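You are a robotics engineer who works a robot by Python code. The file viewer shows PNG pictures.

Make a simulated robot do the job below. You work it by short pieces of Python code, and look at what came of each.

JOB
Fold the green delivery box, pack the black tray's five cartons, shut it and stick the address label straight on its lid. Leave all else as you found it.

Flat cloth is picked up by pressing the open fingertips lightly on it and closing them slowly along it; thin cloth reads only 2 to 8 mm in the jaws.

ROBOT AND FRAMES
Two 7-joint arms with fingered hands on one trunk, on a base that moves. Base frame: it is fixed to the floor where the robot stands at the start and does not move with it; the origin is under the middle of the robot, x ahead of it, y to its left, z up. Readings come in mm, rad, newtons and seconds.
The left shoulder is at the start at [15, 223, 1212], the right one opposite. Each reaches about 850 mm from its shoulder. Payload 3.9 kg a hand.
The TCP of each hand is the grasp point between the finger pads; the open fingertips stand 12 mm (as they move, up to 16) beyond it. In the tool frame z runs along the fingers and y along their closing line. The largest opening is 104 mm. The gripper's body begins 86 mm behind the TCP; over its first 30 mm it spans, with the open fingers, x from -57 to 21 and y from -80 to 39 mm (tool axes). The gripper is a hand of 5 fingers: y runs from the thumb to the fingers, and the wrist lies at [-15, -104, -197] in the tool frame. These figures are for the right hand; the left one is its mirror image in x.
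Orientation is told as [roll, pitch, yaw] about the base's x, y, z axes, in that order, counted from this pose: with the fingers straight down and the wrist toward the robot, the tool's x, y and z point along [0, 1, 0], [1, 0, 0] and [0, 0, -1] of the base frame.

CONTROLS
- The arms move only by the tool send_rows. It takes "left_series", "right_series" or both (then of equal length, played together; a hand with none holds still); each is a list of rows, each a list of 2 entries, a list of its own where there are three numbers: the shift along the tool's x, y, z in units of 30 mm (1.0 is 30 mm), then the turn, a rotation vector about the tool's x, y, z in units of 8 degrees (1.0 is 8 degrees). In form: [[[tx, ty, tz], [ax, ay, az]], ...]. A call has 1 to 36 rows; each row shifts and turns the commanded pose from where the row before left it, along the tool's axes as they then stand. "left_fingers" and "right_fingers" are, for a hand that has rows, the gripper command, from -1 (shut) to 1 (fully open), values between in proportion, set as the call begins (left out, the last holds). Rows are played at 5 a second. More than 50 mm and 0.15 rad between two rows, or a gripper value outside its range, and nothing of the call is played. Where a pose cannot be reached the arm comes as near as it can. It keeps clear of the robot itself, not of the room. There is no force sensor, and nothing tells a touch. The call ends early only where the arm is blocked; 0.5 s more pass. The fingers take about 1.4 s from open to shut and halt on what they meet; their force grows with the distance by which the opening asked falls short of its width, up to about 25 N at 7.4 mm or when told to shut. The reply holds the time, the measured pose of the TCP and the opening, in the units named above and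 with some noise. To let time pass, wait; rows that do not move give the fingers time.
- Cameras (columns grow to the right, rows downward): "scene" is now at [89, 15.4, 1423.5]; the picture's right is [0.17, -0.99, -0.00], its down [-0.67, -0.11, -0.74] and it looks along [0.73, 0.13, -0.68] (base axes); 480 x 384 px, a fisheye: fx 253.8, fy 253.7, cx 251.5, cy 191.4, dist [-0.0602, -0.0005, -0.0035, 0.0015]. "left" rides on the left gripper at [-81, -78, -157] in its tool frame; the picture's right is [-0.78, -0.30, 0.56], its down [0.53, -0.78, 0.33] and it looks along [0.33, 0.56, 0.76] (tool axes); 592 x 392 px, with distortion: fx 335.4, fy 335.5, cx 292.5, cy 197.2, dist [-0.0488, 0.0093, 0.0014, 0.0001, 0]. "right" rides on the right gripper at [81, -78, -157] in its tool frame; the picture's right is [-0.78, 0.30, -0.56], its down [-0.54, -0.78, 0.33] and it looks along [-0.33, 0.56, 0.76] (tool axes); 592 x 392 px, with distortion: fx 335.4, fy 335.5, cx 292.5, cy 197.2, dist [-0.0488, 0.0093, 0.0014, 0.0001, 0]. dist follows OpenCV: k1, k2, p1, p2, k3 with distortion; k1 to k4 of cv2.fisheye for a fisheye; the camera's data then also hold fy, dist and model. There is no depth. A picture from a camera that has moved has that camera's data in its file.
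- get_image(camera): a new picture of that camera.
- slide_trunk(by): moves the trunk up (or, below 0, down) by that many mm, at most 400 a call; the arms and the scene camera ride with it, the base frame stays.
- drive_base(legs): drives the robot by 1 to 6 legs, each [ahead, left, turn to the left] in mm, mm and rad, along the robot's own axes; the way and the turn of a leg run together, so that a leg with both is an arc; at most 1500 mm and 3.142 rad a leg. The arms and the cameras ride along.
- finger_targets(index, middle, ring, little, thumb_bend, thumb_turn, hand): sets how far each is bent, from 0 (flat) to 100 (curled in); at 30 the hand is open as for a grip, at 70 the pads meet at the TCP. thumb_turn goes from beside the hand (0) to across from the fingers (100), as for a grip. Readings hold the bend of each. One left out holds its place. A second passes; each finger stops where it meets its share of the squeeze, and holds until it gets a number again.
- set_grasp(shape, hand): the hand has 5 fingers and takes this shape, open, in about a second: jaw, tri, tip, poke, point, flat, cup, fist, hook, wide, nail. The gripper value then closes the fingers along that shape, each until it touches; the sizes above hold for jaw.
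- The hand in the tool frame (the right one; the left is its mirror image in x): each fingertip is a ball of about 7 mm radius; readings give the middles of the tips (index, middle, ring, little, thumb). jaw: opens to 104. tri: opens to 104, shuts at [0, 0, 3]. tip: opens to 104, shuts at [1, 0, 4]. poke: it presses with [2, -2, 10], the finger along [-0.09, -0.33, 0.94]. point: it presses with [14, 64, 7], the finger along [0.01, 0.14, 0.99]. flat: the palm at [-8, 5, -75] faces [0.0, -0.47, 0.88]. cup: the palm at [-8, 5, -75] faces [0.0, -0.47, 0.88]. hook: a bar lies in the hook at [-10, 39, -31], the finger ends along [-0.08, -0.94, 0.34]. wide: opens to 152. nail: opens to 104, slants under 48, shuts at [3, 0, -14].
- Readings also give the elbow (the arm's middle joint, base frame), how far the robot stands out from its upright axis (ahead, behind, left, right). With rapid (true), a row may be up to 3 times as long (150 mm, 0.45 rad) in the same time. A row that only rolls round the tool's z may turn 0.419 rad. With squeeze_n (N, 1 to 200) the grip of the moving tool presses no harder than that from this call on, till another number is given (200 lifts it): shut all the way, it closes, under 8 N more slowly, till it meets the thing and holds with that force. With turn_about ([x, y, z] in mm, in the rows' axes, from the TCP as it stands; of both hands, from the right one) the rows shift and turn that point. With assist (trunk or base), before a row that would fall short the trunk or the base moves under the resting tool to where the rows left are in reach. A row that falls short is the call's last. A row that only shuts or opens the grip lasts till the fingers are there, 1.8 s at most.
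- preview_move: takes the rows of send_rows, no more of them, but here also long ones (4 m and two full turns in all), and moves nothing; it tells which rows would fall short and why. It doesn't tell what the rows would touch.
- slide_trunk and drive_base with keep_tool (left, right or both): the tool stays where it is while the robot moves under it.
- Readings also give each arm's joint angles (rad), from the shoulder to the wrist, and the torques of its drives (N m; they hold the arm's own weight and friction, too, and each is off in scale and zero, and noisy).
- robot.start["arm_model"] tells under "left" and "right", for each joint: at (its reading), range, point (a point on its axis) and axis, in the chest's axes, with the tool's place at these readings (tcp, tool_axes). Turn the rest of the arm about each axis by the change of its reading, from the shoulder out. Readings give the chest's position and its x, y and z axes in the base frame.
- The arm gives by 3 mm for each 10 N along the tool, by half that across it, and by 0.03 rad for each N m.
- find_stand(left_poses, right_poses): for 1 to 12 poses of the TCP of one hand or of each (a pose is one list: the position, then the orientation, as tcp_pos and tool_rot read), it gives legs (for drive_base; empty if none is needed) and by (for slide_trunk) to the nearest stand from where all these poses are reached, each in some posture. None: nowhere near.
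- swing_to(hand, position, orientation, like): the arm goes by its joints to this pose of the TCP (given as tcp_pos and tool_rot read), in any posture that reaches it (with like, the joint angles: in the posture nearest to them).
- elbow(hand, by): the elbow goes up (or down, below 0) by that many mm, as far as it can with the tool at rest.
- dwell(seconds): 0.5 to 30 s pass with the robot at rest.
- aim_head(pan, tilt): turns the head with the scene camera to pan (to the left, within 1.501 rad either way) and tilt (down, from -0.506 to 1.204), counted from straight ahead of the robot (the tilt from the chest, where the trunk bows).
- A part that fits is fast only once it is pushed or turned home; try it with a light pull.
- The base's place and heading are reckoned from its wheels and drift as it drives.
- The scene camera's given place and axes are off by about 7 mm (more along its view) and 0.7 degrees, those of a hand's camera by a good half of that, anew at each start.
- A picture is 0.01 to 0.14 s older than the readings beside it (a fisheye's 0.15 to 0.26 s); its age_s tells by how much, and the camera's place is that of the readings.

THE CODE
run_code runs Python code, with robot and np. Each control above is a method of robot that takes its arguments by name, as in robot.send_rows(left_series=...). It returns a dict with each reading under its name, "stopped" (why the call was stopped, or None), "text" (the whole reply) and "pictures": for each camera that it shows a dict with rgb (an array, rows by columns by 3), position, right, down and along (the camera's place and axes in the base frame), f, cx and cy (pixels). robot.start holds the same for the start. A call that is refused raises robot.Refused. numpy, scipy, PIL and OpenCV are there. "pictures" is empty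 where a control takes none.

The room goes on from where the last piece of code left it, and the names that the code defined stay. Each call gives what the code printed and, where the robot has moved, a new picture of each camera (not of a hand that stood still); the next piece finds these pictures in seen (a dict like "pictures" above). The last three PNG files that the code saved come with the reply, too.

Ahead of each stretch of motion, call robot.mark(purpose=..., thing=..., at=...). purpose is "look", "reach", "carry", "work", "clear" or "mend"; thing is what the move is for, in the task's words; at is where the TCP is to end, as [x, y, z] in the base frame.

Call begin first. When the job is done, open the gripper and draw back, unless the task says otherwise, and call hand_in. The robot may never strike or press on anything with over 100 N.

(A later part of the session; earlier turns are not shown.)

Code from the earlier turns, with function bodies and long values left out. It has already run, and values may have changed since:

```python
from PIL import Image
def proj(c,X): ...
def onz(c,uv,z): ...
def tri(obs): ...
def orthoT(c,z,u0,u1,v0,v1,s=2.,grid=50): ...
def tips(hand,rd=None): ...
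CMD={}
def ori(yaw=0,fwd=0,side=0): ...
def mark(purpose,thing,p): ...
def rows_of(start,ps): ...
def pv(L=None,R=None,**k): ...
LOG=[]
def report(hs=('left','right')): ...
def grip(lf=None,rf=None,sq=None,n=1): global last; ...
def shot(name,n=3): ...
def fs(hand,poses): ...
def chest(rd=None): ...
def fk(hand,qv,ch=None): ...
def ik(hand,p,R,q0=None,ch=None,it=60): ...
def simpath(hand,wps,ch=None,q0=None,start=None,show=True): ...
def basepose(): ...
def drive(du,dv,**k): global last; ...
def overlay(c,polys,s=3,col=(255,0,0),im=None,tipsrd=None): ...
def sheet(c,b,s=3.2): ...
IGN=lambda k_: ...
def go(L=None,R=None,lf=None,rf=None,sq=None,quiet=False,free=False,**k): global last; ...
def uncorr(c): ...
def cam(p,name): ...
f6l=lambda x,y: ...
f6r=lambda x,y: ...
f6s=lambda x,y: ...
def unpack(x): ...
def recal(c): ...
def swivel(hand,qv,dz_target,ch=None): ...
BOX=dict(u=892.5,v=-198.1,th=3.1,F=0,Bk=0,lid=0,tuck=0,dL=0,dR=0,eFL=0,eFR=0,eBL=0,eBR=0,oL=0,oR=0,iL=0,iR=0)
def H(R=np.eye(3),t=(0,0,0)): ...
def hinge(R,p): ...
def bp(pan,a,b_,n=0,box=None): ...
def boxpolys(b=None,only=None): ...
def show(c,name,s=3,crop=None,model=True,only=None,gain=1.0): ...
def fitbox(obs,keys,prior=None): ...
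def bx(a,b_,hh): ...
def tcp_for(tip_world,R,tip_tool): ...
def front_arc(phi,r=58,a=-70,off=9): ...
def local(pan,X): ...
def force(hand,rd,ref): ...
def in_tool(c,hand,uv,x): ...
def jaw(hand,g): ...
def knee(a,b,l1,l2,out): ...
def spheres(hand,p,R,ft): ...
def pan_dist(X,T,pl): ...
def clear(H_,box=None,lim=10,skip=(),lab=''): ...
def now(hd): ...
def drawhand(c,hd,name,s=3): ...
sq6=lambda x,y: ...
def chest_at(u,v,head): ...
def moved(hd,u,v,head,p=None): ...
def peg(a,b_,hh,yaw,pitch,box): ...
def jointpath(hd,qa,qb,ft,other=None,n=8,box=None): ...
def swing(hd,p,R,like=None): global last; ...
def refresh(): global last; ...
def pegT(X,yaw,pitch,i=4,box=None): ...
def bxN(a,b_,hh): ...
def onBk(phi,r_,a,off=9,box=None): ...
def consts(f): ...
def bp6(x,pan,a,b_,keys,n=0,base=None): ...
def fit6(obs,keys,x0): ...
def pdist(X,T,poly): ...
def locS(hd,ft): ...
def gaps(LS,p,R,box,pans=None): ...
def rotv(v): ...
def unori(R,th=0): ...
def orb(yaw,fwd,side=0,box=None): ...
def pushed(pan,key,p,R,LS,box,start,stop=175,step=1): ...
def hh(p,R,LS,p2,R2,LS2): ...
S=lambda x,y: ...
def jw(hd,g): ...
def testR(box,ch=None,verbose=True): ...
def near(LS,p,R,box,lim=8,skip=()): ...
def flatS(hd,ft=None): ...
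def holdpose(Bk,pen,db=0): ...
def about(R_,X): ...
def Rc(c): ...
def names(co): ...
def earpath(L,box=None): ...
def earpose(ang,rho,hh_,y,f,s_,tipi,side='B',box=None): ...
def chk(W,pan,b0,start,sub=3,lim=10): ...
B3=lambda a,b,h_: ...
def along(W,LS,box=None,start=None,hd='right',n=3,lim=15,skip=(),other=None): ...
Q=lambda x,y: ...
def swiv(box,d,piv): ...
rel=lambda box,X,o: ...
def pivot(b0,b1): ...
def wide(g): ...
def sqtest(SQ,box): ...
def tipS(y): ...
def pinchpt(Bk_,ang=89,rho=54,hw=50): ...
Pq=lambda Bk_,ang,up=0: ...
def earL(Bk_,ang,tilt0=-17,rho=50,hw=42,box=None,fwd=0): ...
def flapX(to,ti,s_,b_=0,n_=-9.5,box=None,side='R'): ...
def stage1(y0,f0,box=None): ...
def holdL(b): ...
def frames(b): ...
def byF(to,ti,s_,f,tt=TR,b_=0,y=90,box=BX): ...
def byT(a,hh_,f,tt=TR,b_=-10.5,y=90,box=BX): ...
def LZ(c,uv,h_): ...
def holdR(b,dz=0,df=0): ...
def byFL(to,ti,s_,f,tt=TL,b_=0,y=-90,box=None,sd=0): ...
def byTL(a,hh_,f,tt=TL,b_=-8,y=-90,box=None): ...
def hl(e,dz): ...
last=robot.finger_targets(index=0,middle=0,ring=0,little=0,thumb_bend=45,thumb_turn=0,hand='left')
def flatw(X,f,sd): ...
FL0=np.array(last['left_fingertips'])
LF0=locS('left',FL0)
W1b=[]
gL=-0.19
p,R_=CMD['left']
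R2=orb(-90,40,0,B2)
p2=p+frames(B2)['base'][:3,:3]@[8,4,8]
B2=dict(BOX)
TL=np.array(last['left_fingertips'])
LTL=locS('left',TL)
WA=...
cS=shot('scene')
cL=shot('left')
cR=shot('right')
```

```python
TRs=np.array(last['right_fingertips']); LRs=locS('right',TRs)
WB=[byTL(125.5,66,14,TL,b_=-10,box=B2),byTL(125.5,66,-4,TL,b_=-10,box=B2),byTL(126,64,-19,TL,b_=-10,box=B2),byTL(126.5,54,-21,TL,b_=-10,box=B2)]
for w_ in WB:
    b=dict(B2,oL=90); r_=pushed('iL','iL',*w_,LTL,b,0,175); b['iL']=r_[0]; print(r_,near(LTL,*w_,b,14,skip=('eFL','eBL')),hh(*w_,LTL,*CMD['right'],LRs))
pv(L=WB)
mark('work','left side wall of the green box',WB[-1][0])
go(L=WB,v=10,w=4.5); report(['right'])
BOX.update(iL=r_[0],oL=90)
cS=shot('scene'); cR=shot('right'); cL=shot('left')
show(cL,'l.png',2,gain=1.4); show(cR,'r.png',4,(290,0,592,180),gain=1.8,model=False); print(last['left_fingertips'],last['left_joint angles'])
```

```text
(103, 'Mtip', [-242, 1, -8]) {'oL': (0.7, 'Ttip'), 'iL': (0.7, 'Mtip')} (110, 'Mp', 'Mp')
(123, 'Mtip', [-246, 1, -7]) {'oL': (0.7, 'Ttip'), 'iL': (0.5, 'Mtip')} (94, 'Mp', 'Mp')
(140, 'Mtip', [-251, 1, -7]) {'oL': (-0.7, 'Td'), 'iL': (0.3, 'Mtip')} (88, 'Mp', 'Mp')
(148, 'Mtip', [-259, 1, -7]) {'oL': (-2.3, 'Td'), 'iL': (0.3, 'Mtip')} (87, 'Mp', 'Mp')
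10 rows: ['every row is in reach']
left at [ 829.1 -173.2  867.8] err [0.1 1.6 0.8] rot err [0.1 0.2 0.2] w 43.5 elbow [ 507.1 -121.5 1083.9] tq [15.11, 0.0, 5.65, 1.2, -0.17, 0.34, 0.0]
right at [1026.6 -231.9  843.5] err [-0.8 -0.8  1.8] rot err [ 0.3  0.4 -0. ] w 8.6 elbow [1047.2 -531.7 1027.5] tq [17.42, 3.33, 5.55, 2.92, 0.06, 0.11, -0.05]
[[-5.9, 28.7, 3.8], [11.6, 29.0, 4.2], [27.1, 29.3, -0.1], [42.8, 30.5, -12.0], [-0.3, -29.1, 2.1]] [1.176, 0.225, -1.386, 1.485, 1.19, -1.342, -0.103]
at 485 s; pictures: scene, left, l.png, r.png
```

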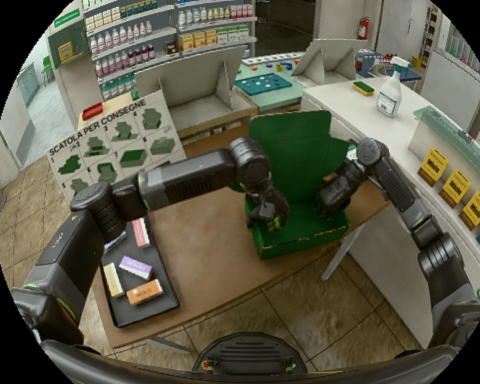

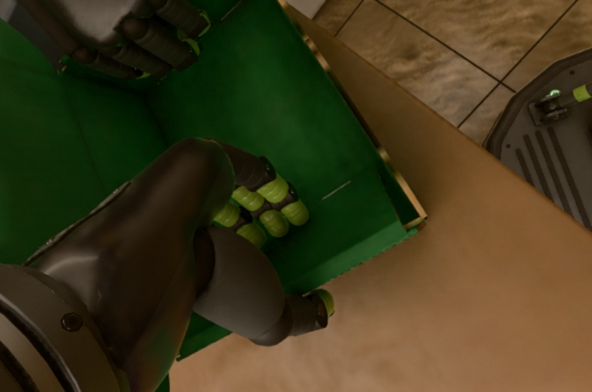

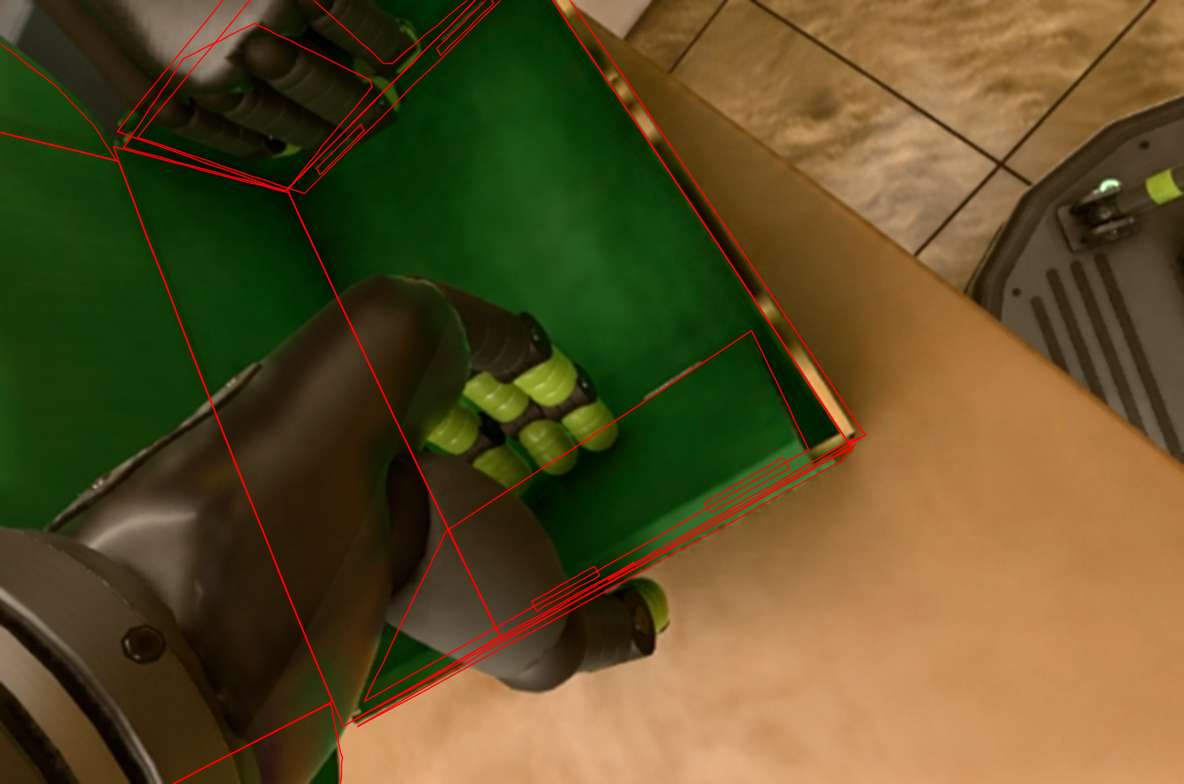

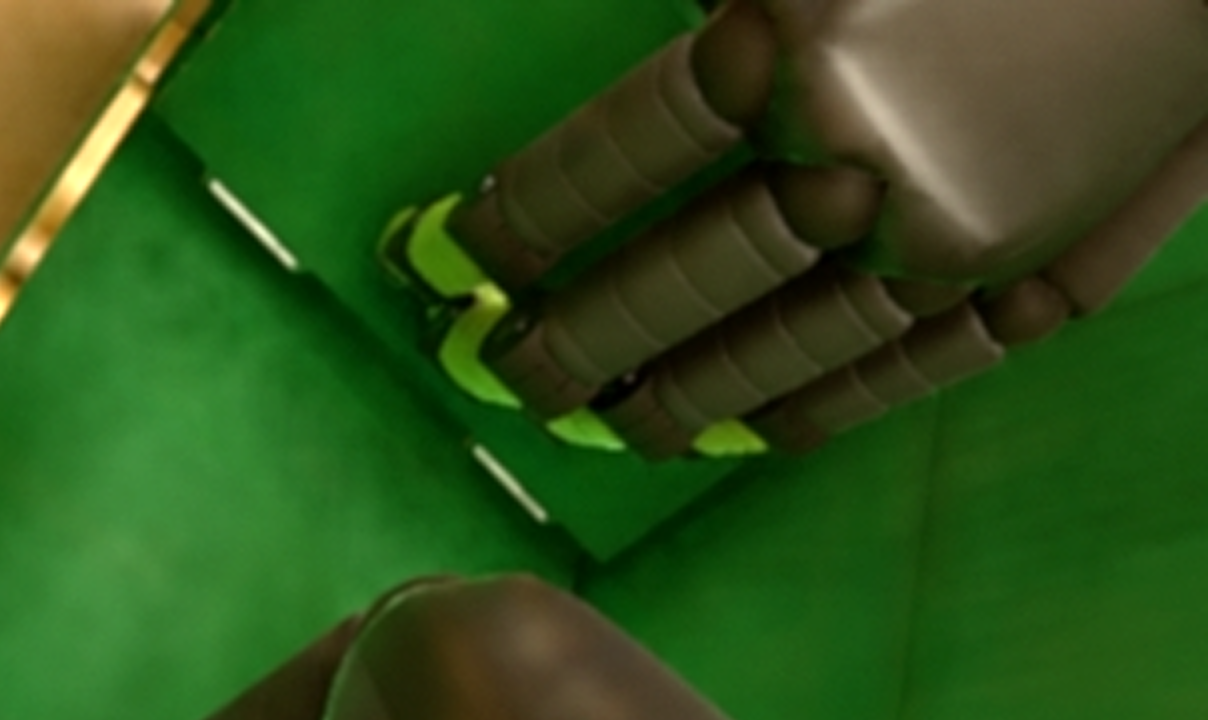

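```python
print(local('base',CMD['left'][0]))
WC=[rel(B2,(-103,-10,34),(-90,-12,0)),rel(B2,(-109,-10,23),(-90,-2,0))]
mark('work','left side wall of the green box',WC[-1][0])
go(L=WC,lf=-1,sq=200,v=2.6,w=2); report(['right']); print(last['left_bend'],[local('base',t).round(1).tolist() for t in tips('left')])
cR=shot('right'); cL=shot('left')
show(cL,'l.png',2,gain=1.6,model=False); show(cR,'r.png',4,(290,0,592,180),gain=1.8,model=False)
```

```text
[-97.9 -10.4  45. ]
left at [ 818.2 -167.8  852.4] err [-0.1  3.8  7.4] rot err [ 0.2 -0.1  0.4] w 22.7 elbow [ 427.3 -120.2 1050.4] tq [7.59, 1.45, 0.93, 0.43, 0.0, 0.09, -0.05]
right at [1027.  -232.   843.4] err [-0.5 -0.9  1.7] rot err [ 0.3 -0.  -0.1] w 8.6 elbow [1048.2 -534.7 1032. ] tq [16.82, 2.88, 4.74, 3.75, 0.88, -0.05, -0.04]
[66.0, 65.0, 65.0, 64.0, 62.0, 100.0] [[-96.1, -12.7, 27.8], [-94.8, 4.3, 29.3], [-95.7, 20.5, 29.6], [-92.5, 36.4, 42.1], [-123.4, -7.1, 29.5]]
at 488 s; pictures: scene, left, l.png, r.png
```

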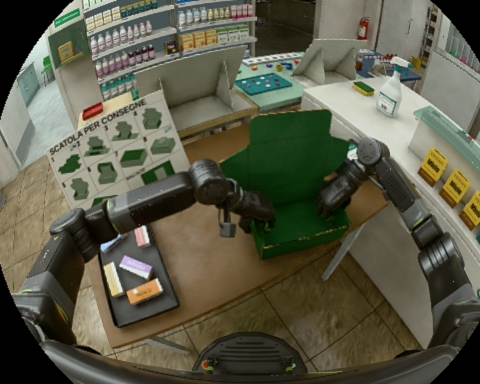

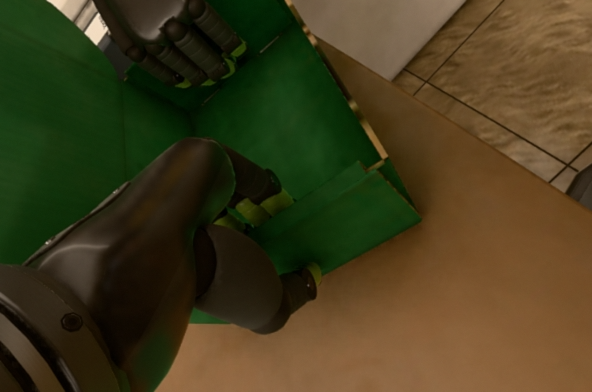

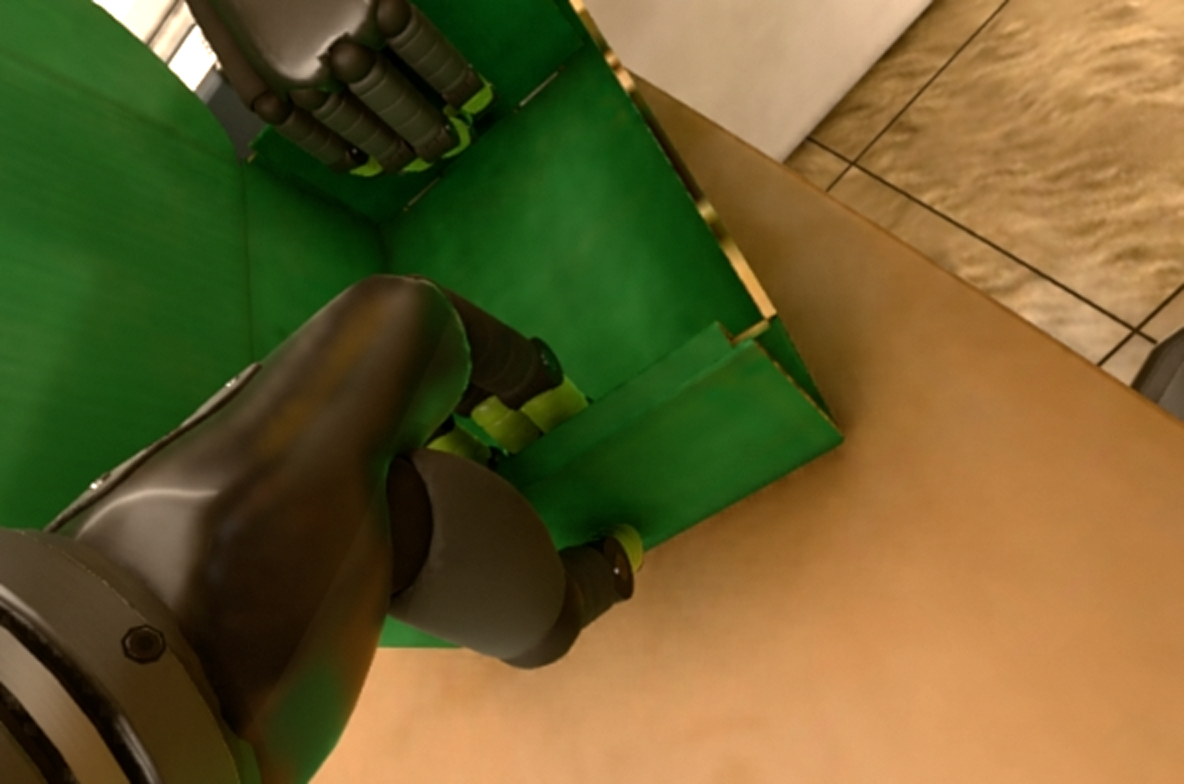

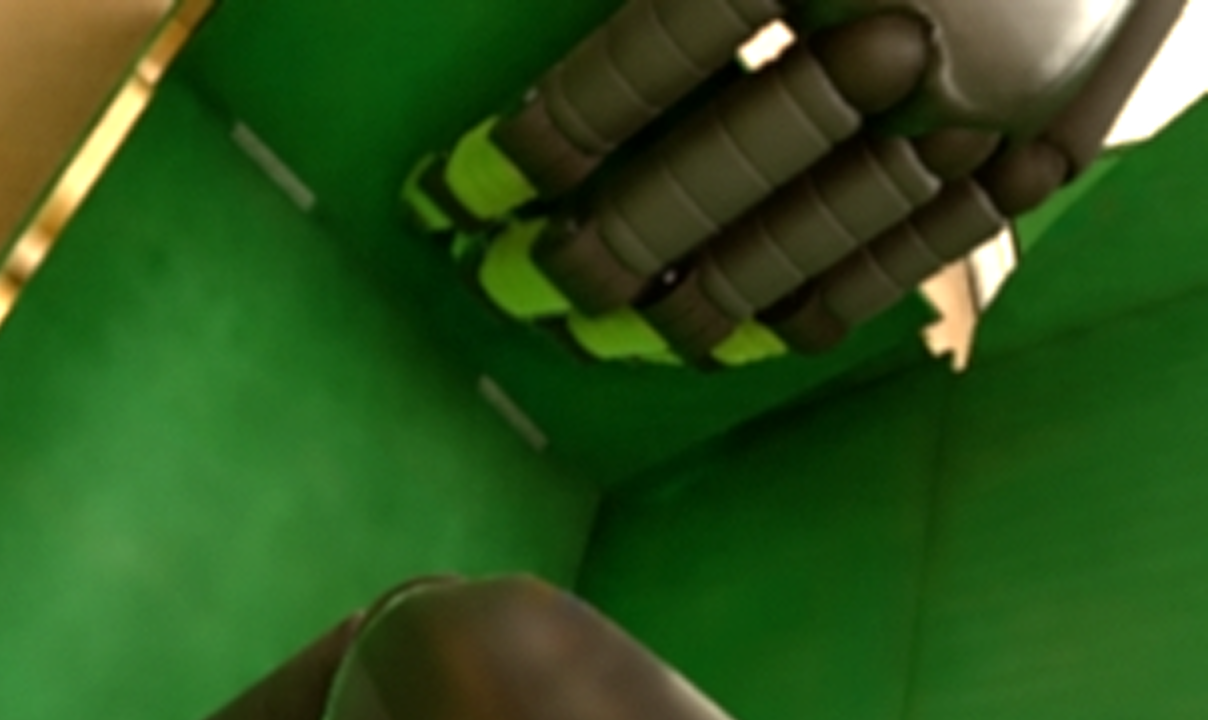

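```python
w_=rel(B2,(-109,-8,32),(-90,-2,0))
mark('work','left side wall of the green box',w_[0])
go(L=[w_],v=2.5); report(['right']); print(last['left_bend'],[local('base',t).round(1).tolist() for t in tips('left')])
cR=shot('right'); cL=shot('left')
show(cL,'l.png',6,(170,0,330,130),gain=2.5,model=False); show(cR,'r.png',6,(310,0,500,140),gain=2,model=False)
```

```text
left at [ 816.3 -167.3  853. ] err [-2.6  2.3 -1. ] rot err [-0.1  0.5  0.4] w 15.1 elbow [ 424.1 -119.9 1050.8] tq [14.72, -1.41, 6.22, 3.16, 0.22, 1.84, 0.14]
right at [1028.5 -233.1  843.6] err [ 1.1 -2.   1.9] rot err [ 0.2 -0.1 -0.3] w 8.4 elbow [1048.2 -534.7 1032. ] tq [16.22, 1.65, 4.79, 4.08, 1.34, 0.25, -0.04]
[70.0, 69.0, 68.0, 67.0, 65.0, 100.0] [[-102.1, -12.5, 28.6], [-101.2, 3.6, 28.6], [-100.0, 21.0, 31.1], [-98.7, 37.1, 42.5], [-120.4, -7.2, 31.2]]
at 490 s; pictures: scene, left, l.png, r.png
```

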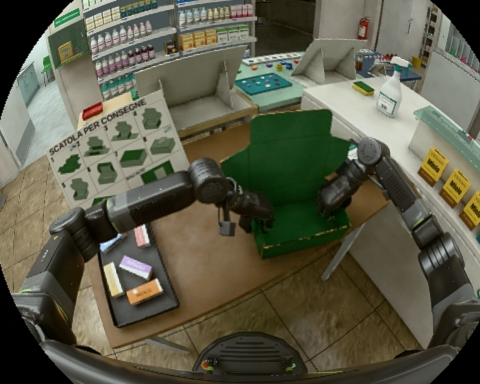

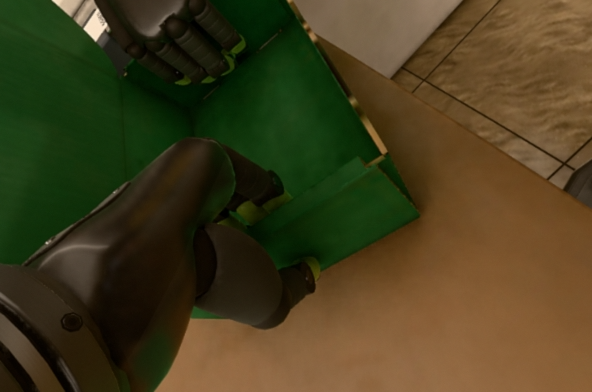

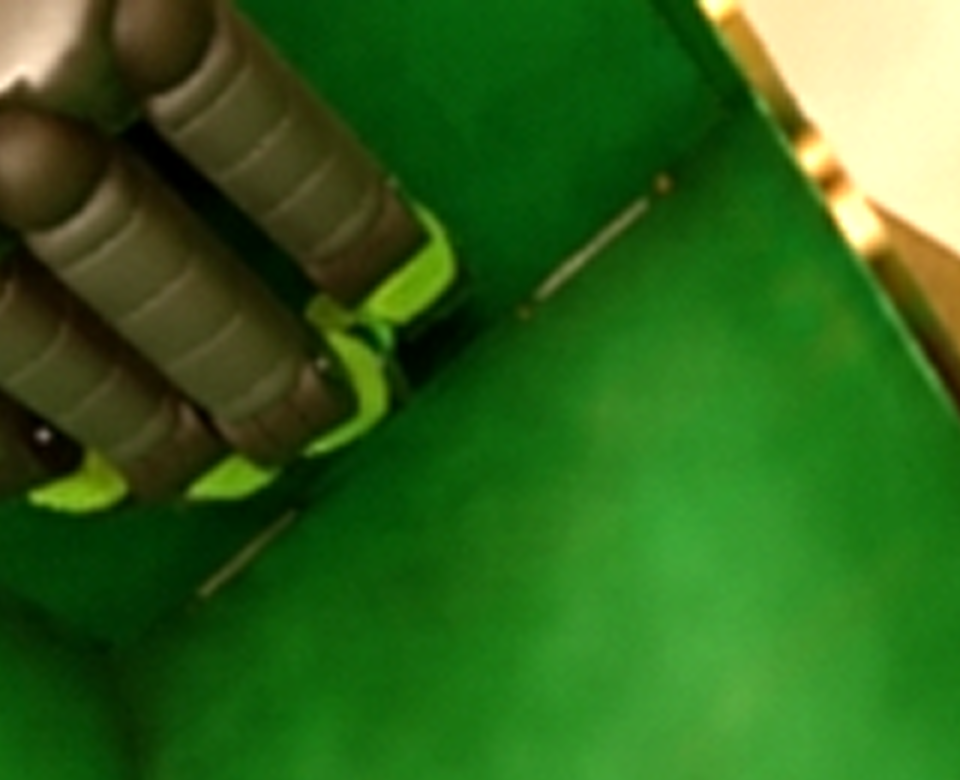

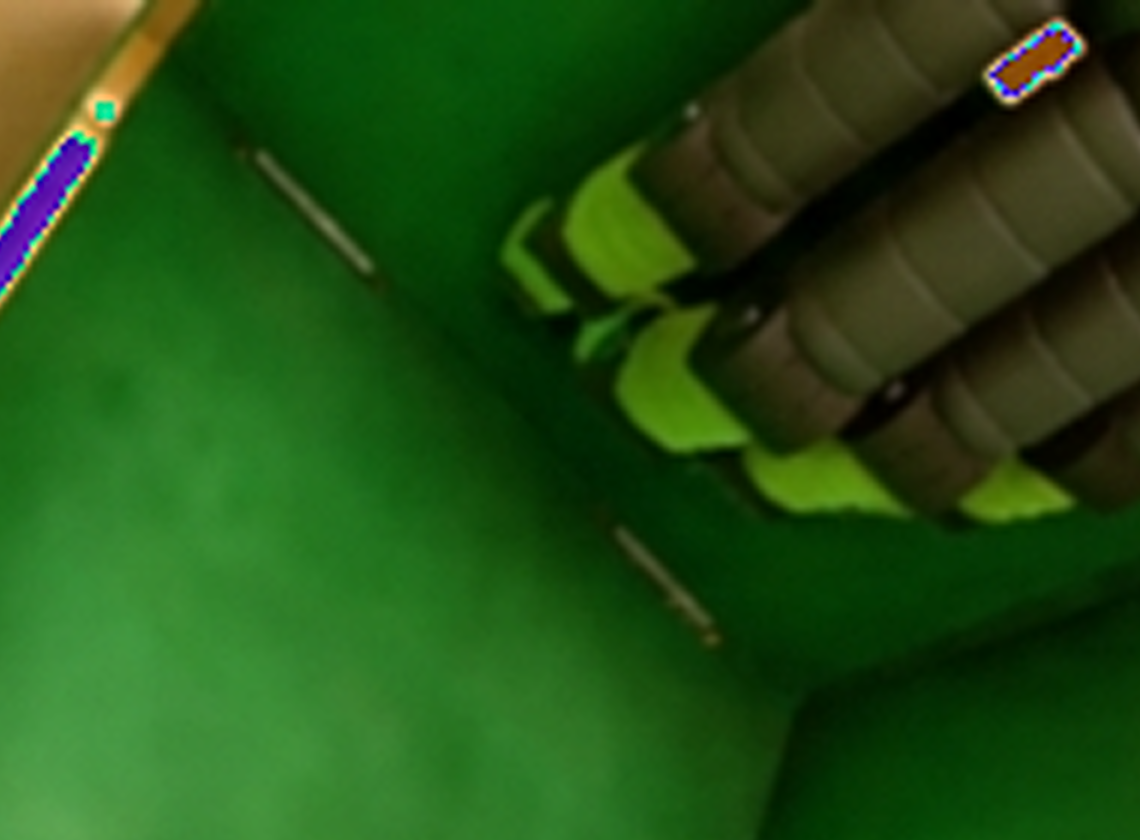

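```python
p,R_=CMD['left']
mark('work','left side wall of the green box',p+[0,0,-8])
go(L=[(p+[0,0,-8],R_)],v=3); print(last['left_fingertips'])
cR=shot('right'); show(cR,'r0.png',6,(310,0,500,140),gain=2.0,model=False)
mark('clear','left side wall of the green box',p+[0,0,6])
go(L=[(p+[0,0,-1],R_),(p+[0,0,8],R_)],lf=-0.1,v=2.5); print(last['left_fingertips'])
cR=shot('right'); cL=shot('left')
show(cL,'l.png',2,gain=1.6,model=False); show(cR,'r.png',6,(310,0,500,140),gain=2.0,model=False)
```

```text
left at [ 815.8 -168.4  851.5] err [-3.1  1.2  5.5] rot err [0.1 0.2 0.5] w 14.0 elbow [ 424.2 -120.1 1051.5] tq [9.61, -1.08, 2.59, -0.12, -0.41, 1.3, -0.07]
[[-6.1, 10.0, 2.0], [10.1, 11.2, 0.8], [27.1, 11.2, -1.4], [43.4, 13.2, -12.3], [-0.7, -8.3, 0.2]]
left at [ 818.4 -167.4  861. ] err [-0.4  2.2 -1. ] rot err [-0.1  0.2  0.3] w 45.7 elbow [ 423.9 -119.3 1052.3] tq [14.74, 1.55, 6.64, 2.59, 0.17, 0.66, 0.0]
[[-6.0, 30.6, 4.0], [9.2, 29.3, 3.0], [27.3, 31.3, 1.0], [43.7, 32.5, -11.5], [0.0, -31.8, 3.0]]
at 495 s; pictures: scene, left, r0.png, l.png, r.png
```

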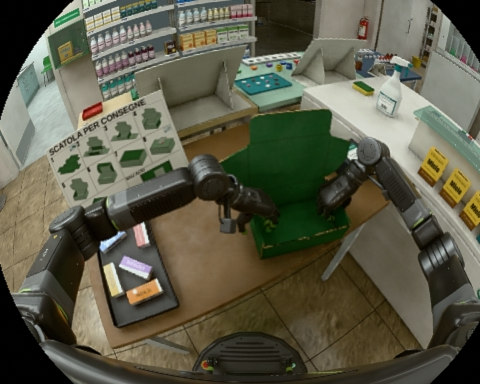

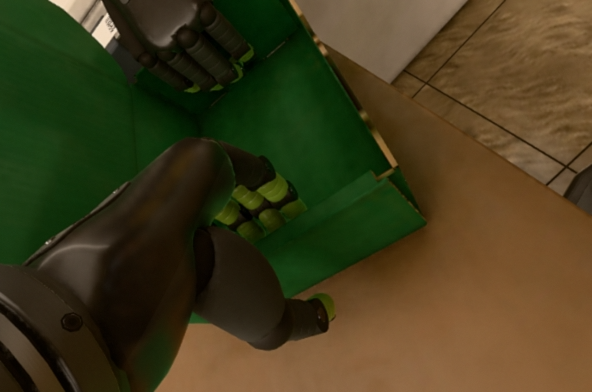

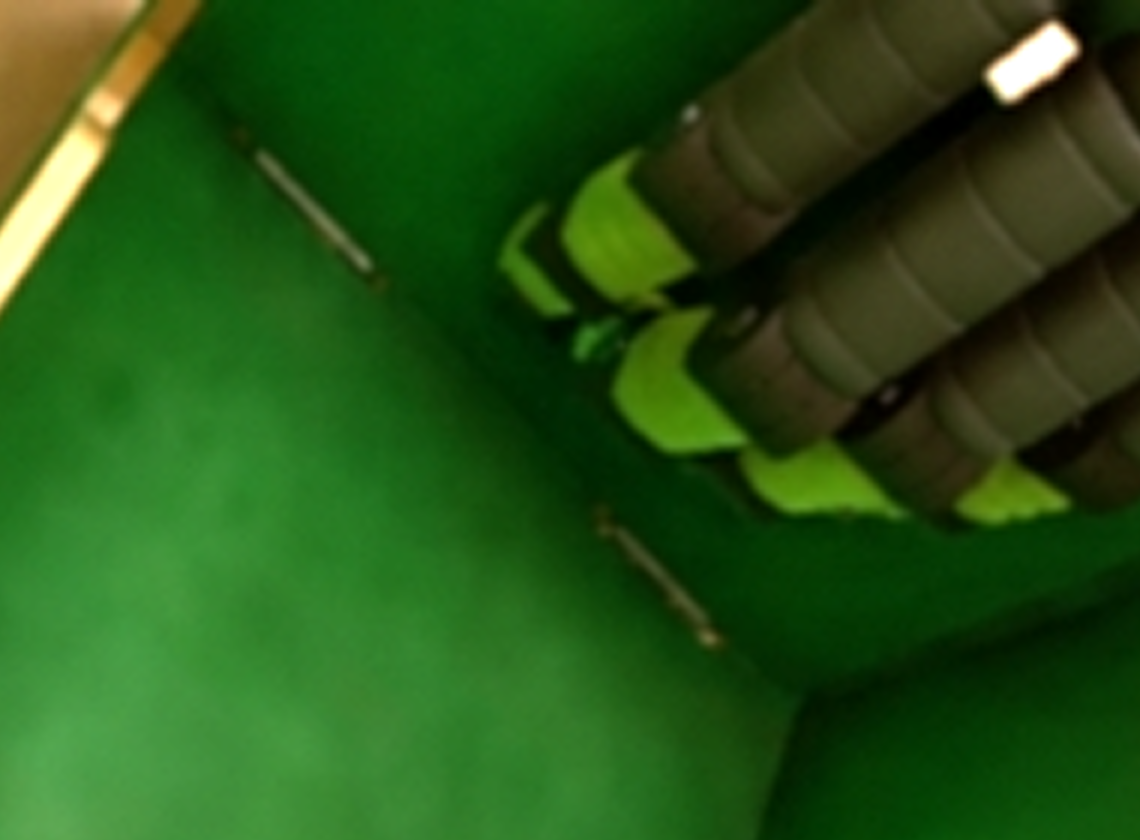

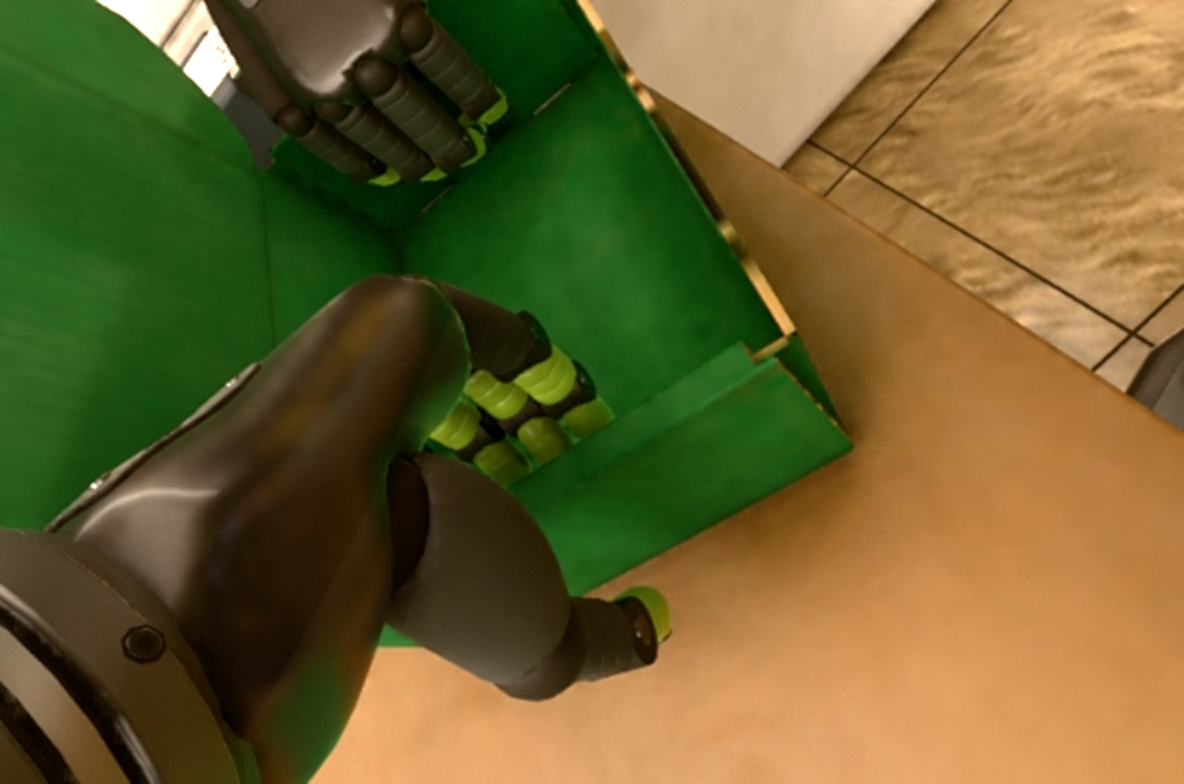

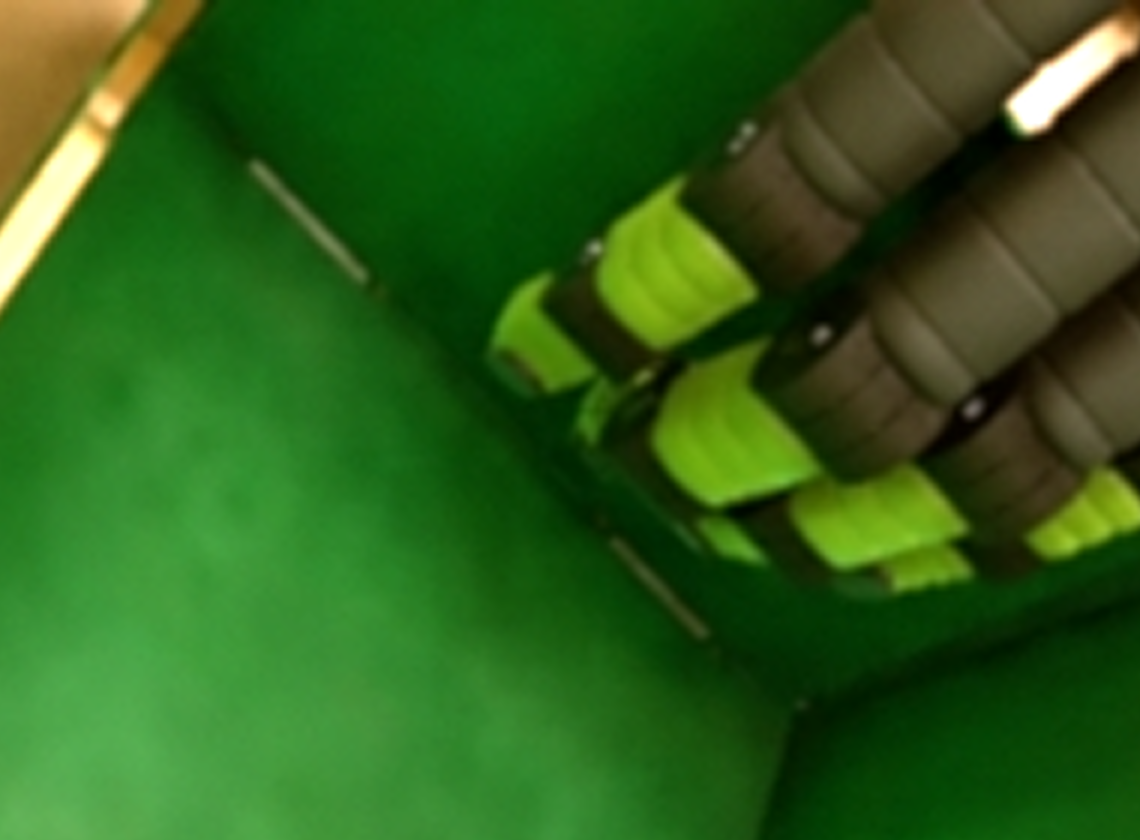

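```python
cS=shot('scene',5)
Ls=[(i,np.round(c['position']).tolist()) for i,c in enumerate(LOG) if c['rgb'].shape[1]==592 and c['position'][0]<520][-8:]; print(Ls)
ims=[orthoT(cS,843,360,600,-270,100,2.5)]
for i,_ in Ls[-4:]:
    pass
print([ (i,np.round(LOG[i]['position']).tolist(),np.round(LOG[i]['along'],2).tolist()) for i,_ in Ls])
Image.fromarray(np.hstack([orthoT(cS,843,360,600,-270,100,2.5)]+[orthoT(LOG[i],843,360,600,-270,100,2.5) for i in (Ls[-6][0],Ls[-3][0])])).save('o.png')
```

```text
[(131, [379.0, -99.0, 982.0]), (136, [482.0, -19.0, 968.0]), (268, [425.0, -182.0, 1043.0]), (270, [425.0, -182.0, 1043.0]), (271, [425.0, -182.0, 1043.0]), (273, [425.0, -182.0, 1043.0]), (274, [425.0, -182.0, 1043.0]), (277, [466.0, -142.0, 991.0])]
[(131, [379.0, -99.0, 982.0], [0.74, -0.08, -0.67]), (136, [482.0, -19.0, 968.0], [0.9, -0.21, -0.38]), (268, [425.0, -182.0, 1043.0], [0.61, 0.22, -0.76]), (270, [425.0, -182.0, 1043.0], [0.61, 0.22, -0.76]), (271, [425.0, -182.0, 1043.0], [0.61, 0.22, -0.76]), (273, [425.0, -182.0, 1043.0], [0.61, 0.22, -0.76]), (274, [425.0, -182.0, 1043.0], [0.61, 0.22, -0.76]), (277, [466.0, -142.0, 991.0], [0.7, 0.08, -0.71])]
at 495 s; pictures: o.png
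```

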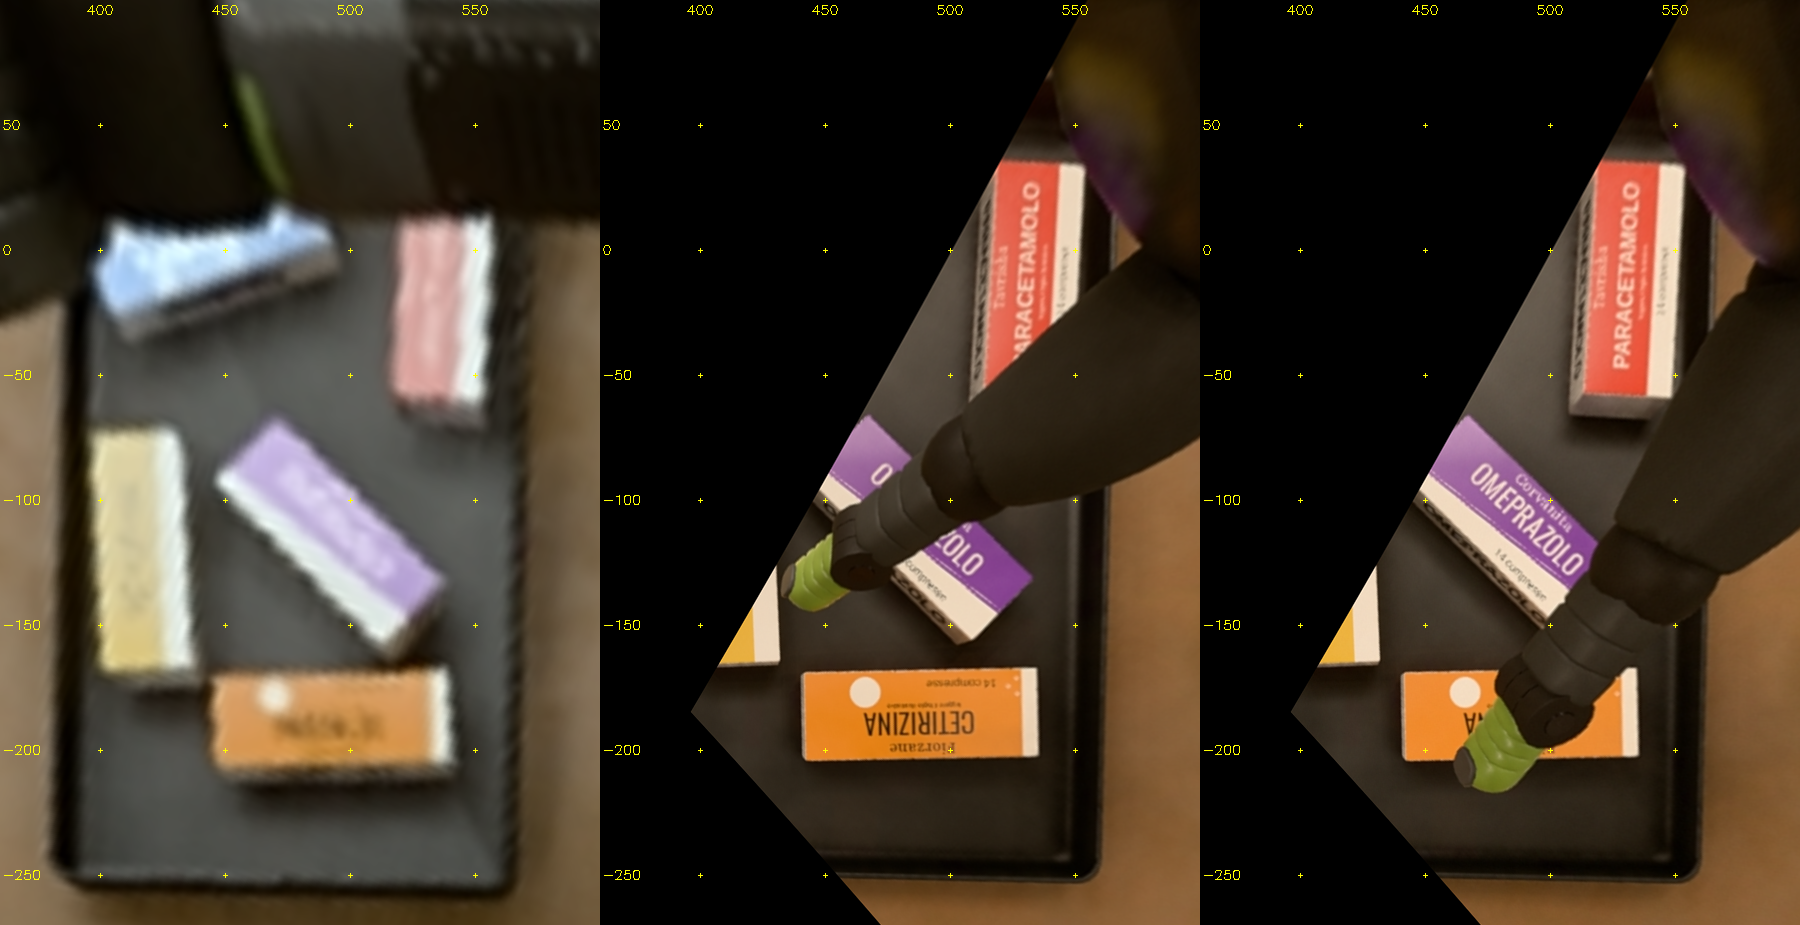

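```python
A,Bc=LOG[268],LOG[277]
for a,b in(((741,406),(872,464)),((820,332),(987,357)),((664,480),(757,572)),((762,484),(923,578))):
    try: print(tri([(A,Q(*a)),(Bc,Q(*b))]))
    except Exception as e: print(e)
# side face of the red carton gives its height
C=LOG[273]; show(C,'l.png',4,(150,250,330,392),model=False,gain=1.5)
Sx=[i for i,c in enumerate(LOG) if c['rgb'].shape[1]==480][-40:]; print(Sx)
Image.fromarray(np.hstack([orthoT(LOG[i],841,360,600,-270,100,2.5) for i in (Sx[-24],Sx[-22],Sx[-20])])).save('o.png')
```

```text
(array([ 534.7, -167.4,  841.3]), [array([0.1, 0.2]), array([-0.2, -0.3])])
(array([ 534.6, -202.4,  842.3]), [array([-0., -0.]), array([-0., -0.])])
(array([ 532.5, -131.4,  844. ]), [array([0. , 0.1]), array([-0.1, -0.2])])
(array([ 508.5, -156.2,  843.3]), [array([-0., -0.]), array([0., 0.])])
[183, 185, 187, 189, 193, 195, 198, 203, 206, 211, 213, 217, 218, 221, 224, 227, 230, 232, 234, 236, 238, 240, 243, 247, 249, 252, 254, 256, 259, 260, 263, 266, 269, 272, 276, 278, 281, 284, 287, 297]
at 495 s; pictures: l.png, o.png
```

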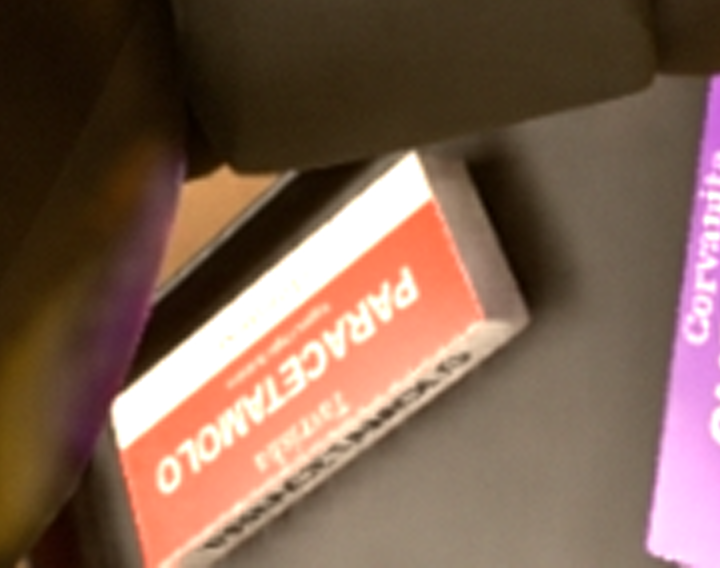

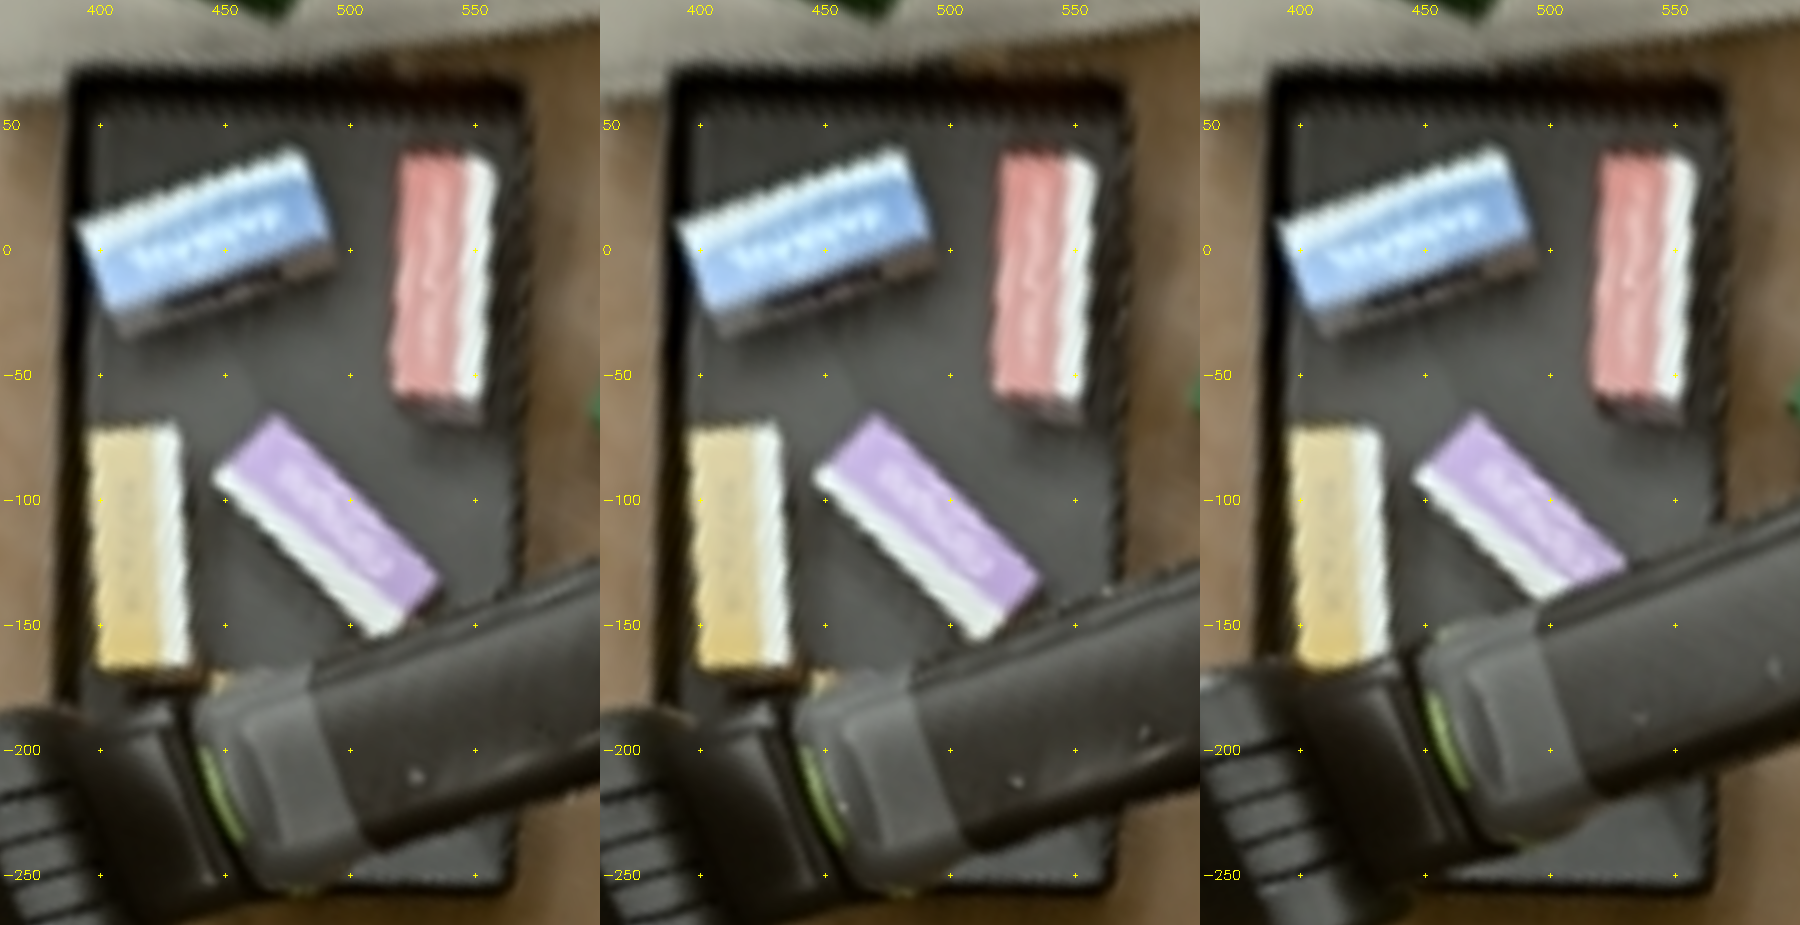

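```python
t_=np.ravel(onz(C,(271.25,330),842.5)); 
for z in(820,822,824,826): print(z,proj(C,np.r_[t_[:2],z])[0].round(1))
CT={'yellow':(412.3,-118.3,92.7),'red':(533.8,-11.4,87),'orange':(488,-185.7,1),'purple':(487.7,-111.4,-44.7),'blue':(437.5,8.5,19)}
PSI={'yellow':2.7,'red':-3,'orange':-89,'purple':-134.7,'blue':19}
def pickp(k,z=839,xo=2.5): 
    R_=ori(PSI[k],0,0); p=np.r_[CT[k][:2],z]-R_@[xo,0,0]; return p,R_
B3=dict(BOX,u=785,v=-135,th=-29)
qv=last['left_joint angles']; Wall=[]
for k,a in zip(CT,(60,21,-18,-57,0)):
    print(k); Wk=[pickp(k,910),pickp(k),pickp(k,935),rel(B3,(a,0,115),(0,0,0)),rel(B3,(a,0,18),(0,0,0))]
    qv=simpath('left',Wk,q0=qv,start=Wall[-1] if Wall else None); Wall+=Wk
pv(L=Wall[:3]); 
HR=np.linalg.inv(frames(BOX)['base'])@H(CMD['right'][1],CMD['right'][0]+[0,0,2.5]); simpath('right',[holdR(B3)],q0=last['right_joint angles']); pv(R=[holdR(B3)]);
```

```text
820 [289.3 330.5]
822 [287.8 330.5]
824 [286.3 330.4]
826 [284.8 330.4]
yellow
left [ 414.8 -118.2  910. ] err 40/4 worst 40 elbow [ 128. -234. 1207.] wrist [ 404. -174. 1096.] q [0.15, 1.59, -0.65, 2.42, 0.57, -1.22, 1.69]
left [ 414.8 -118.2  839. ] err 0/0 worst 34 elbow [ 129. -239. 1160.] wrist [ 405. -223. 1036.] q [-0.05, 1.46, -0.71, 2.44, 0.19, -1.3, 1.84]
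left [ 414.8 -118.2  935. ] err 41/4 worst 41 elbow [ 130. -233. 1240.] wrist [ 404. -169. 1126.] q [0.02, 1.69, -0.44, 2.44, 0.69, -1.2, 1.68]
left [ 837.5 -164.1  937. ] err 0/0 worst 42 elbow [ 504. -143. 1045.] wrist [ 774. -248. 1134.] q [1.04, 0.2, -1.23, 1.86, 0.43, -1.79, 1.31]
left [ 837.5 -164.1  840. ] err 0/0 worst 0 elbow [ 484. -163. 1008.] wrist [ 774. -248. 1037.] q [0.91, 0.22, -1.35, 1.74, 0.28, -1.58, 1.36]
red
left [536.3 -11.5 910. ] err 0/0 worst 0 elbow [ 217. -163. 1103.] wrist [ 516. -115. 1107.] q [0.81, 1.11, -1.02, 2.17, 0.57, -1.51, 1.43]
left [536.3 -11.5 839. ] err 0/0 worst 0 elbow [ 221. -172. 1078.] wrist [ 516. -115. 1036.] q [0.69, 1.06, -1.09, 2.06, 0.41, -1.38, 1.49]
left [536.3 -11.5 935. ] err 0/0 worst 0 elbow [ 217. -159. 1111.] wrist [ 516. -115. 1132.] q [0.85, 1.12, -0.99, 2.19, 0.63, -1.56, 1.41]
left [ 803.4 -145.2  937. ] err 0/0 worst 0 elbow [ 466. -129. 1052.] wrist [ 740. -229. 1134.] q [1.05, 0.32, -1.23, 1.95, 0.48, -1.76, 1.31]
left [ 803.4 -145.2  840. ] err 0/0 worst 0 elbow [ 448. -149. 1015.] wrist [ 740. -229. 1037.] q [0.91, 0.34, -1.35, 1.82, 0.31, -1.55, 1.36]
orange
left [ 488.  -188.2  910. ] err 0/0 worst 0 elbow [ 114. -257. 1220.] wrist [ 383. -175. 1107.] q [0.97, 1.68, -1.45, 2.43, 1.46, -0.59, -0.36]
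left [ 488.  -188.2  839. ] err 0/0 worst 0 elbow [ 130. -231. 1192.] wrist [ 383. -175. 1036.] q [0.87, 1.55, -1.58, 2.31, 1.22, -0.43, -0.29]
left [ 488.  -188.2  935. ] err 0/0 worst 0 elbow [ 110. -266. 1226.] wrist [ 383. -175. 1132.] q [1.03, 1.71, -1.4, 2.46, 1.55, -0.65, -0.38]
left [ 769.3 -126.3  937. ] err 0/0 worst 1 elbow [ 425. -108. 1083.] wrist [ 705. -210. 1134.] q [1.14, 0.47, -1.33, 2.02, 0.58, -1.67, 1.38]
left [ 769.3 -126.3  840. ] err 0/0 worst 0 elbow [ 414. -127. 1043.] wrist [ 705. -210. 1037.] q [0.99, 0.47, -1.45, 1.9, 0.39, -1.48, 1.42]
purple
left [ 485.9 -113.2  910. ] err 0/0 worst 0 elbow [ 172. -180. 1186.] wrist [ 422.  -29. 1107.] q [1.32, 1.36, -1.6, 1.92, 2.08, -1.18, -1.47]
left [ 485.9 -113.2  839. ] err 0/0 worst 0 elbow [ 186. -169. 1166.] wrist [ 422.  -29. 1036.] q [1.2, 1.29, -1.67, 1.82, 2.06, -1.04, -1.59]
left [ 485.9 -113.2  935. ] err 0/0 worst 0 elbow [ 168. -183. 1191.] wrist [ 422.  -29. 1132.] q [1.37, 1.38, -1.58, 1.94, 2.1, -1.23, -1.44]
left [ 735.1 -107.4  937. ] err 0/0 worst 0 elbow [ 386.  -89. 1143.] wrist [ 671. -192. 1134.] q [1.35, 0.62, -1.56, 2.08, 0.69, -1.5, 1.5]
left [ 735.1 -107.4  840. ] err 0/0 worst 0 elbow [ 388. -102. 1096.] wrist [ 671. -192. 1037.] q [1.18, 0.59, -1.67, 1.96, 0.47, -1.35, 1.56]
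blue
left [439.9   9.3 910. ] err 0/0 worst 0 elbow [ 176. -177. 1176.] wrist [ 460.  -94. 1107.] q [1.23, 1.34, -1.53, 2.15, 0.68, -1.47, 1.79]
left [439.9   9.3 839. ] err 0/0 worst 0 elbow [ 190. -168. 1153.] wrist [ 460.  -94. 1036.] q [1.1, 1.26, -1.61, 2.04, 0.54, -1.35, 1.9]
left [439.9   9.3 935. ] err 0/0 worst 0 elbow [ 173. -179. 1183.] wrist [ 460.  -94. 1132.] q [1.27, 1.35, -1.5, 2.17, 0.74, -1.51, 1.75]
left [ 785. -135.  937.] err 0/0 worst 0 elbow [ 446.  -93. 1136.] wrist [ 721. -219. 1134.] q [1.35, 0.44, -1.55, 1.99, 0.69, -1.57, 1.56]
left [ 785. -135.  840.] err 0/0 worst 0 elbow [ 444. -107. 1088.] wrist [ 721. -219. 1037.] q [1.19, 0.42, -1.68, 1.87, 0.49, -1.42, 1.61]
25 rows: ['left hand would fall short: row 13, 14, 15, 16, 17, 18, 24, 25 (row 13: joint 4 at its end (1 is at the shoulder); short by 13.0 mm and 0.087 rad; the last pose is in reach with the trunk moved by -250.0 mm; with assist the robot looks for a place from which the rows are in reach)']
right [ 873.2 -199.5  844.2] err 0/0 worst 0 elbow [1004. -509.  990.] wrist [ 944. -219. 1055.] q [0.74, 0.43, -0.81, 1.61, 1.16, -1.5, -0.82]
7 rows: ['every row is in reach']
at 495 s; pictures: scene
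```

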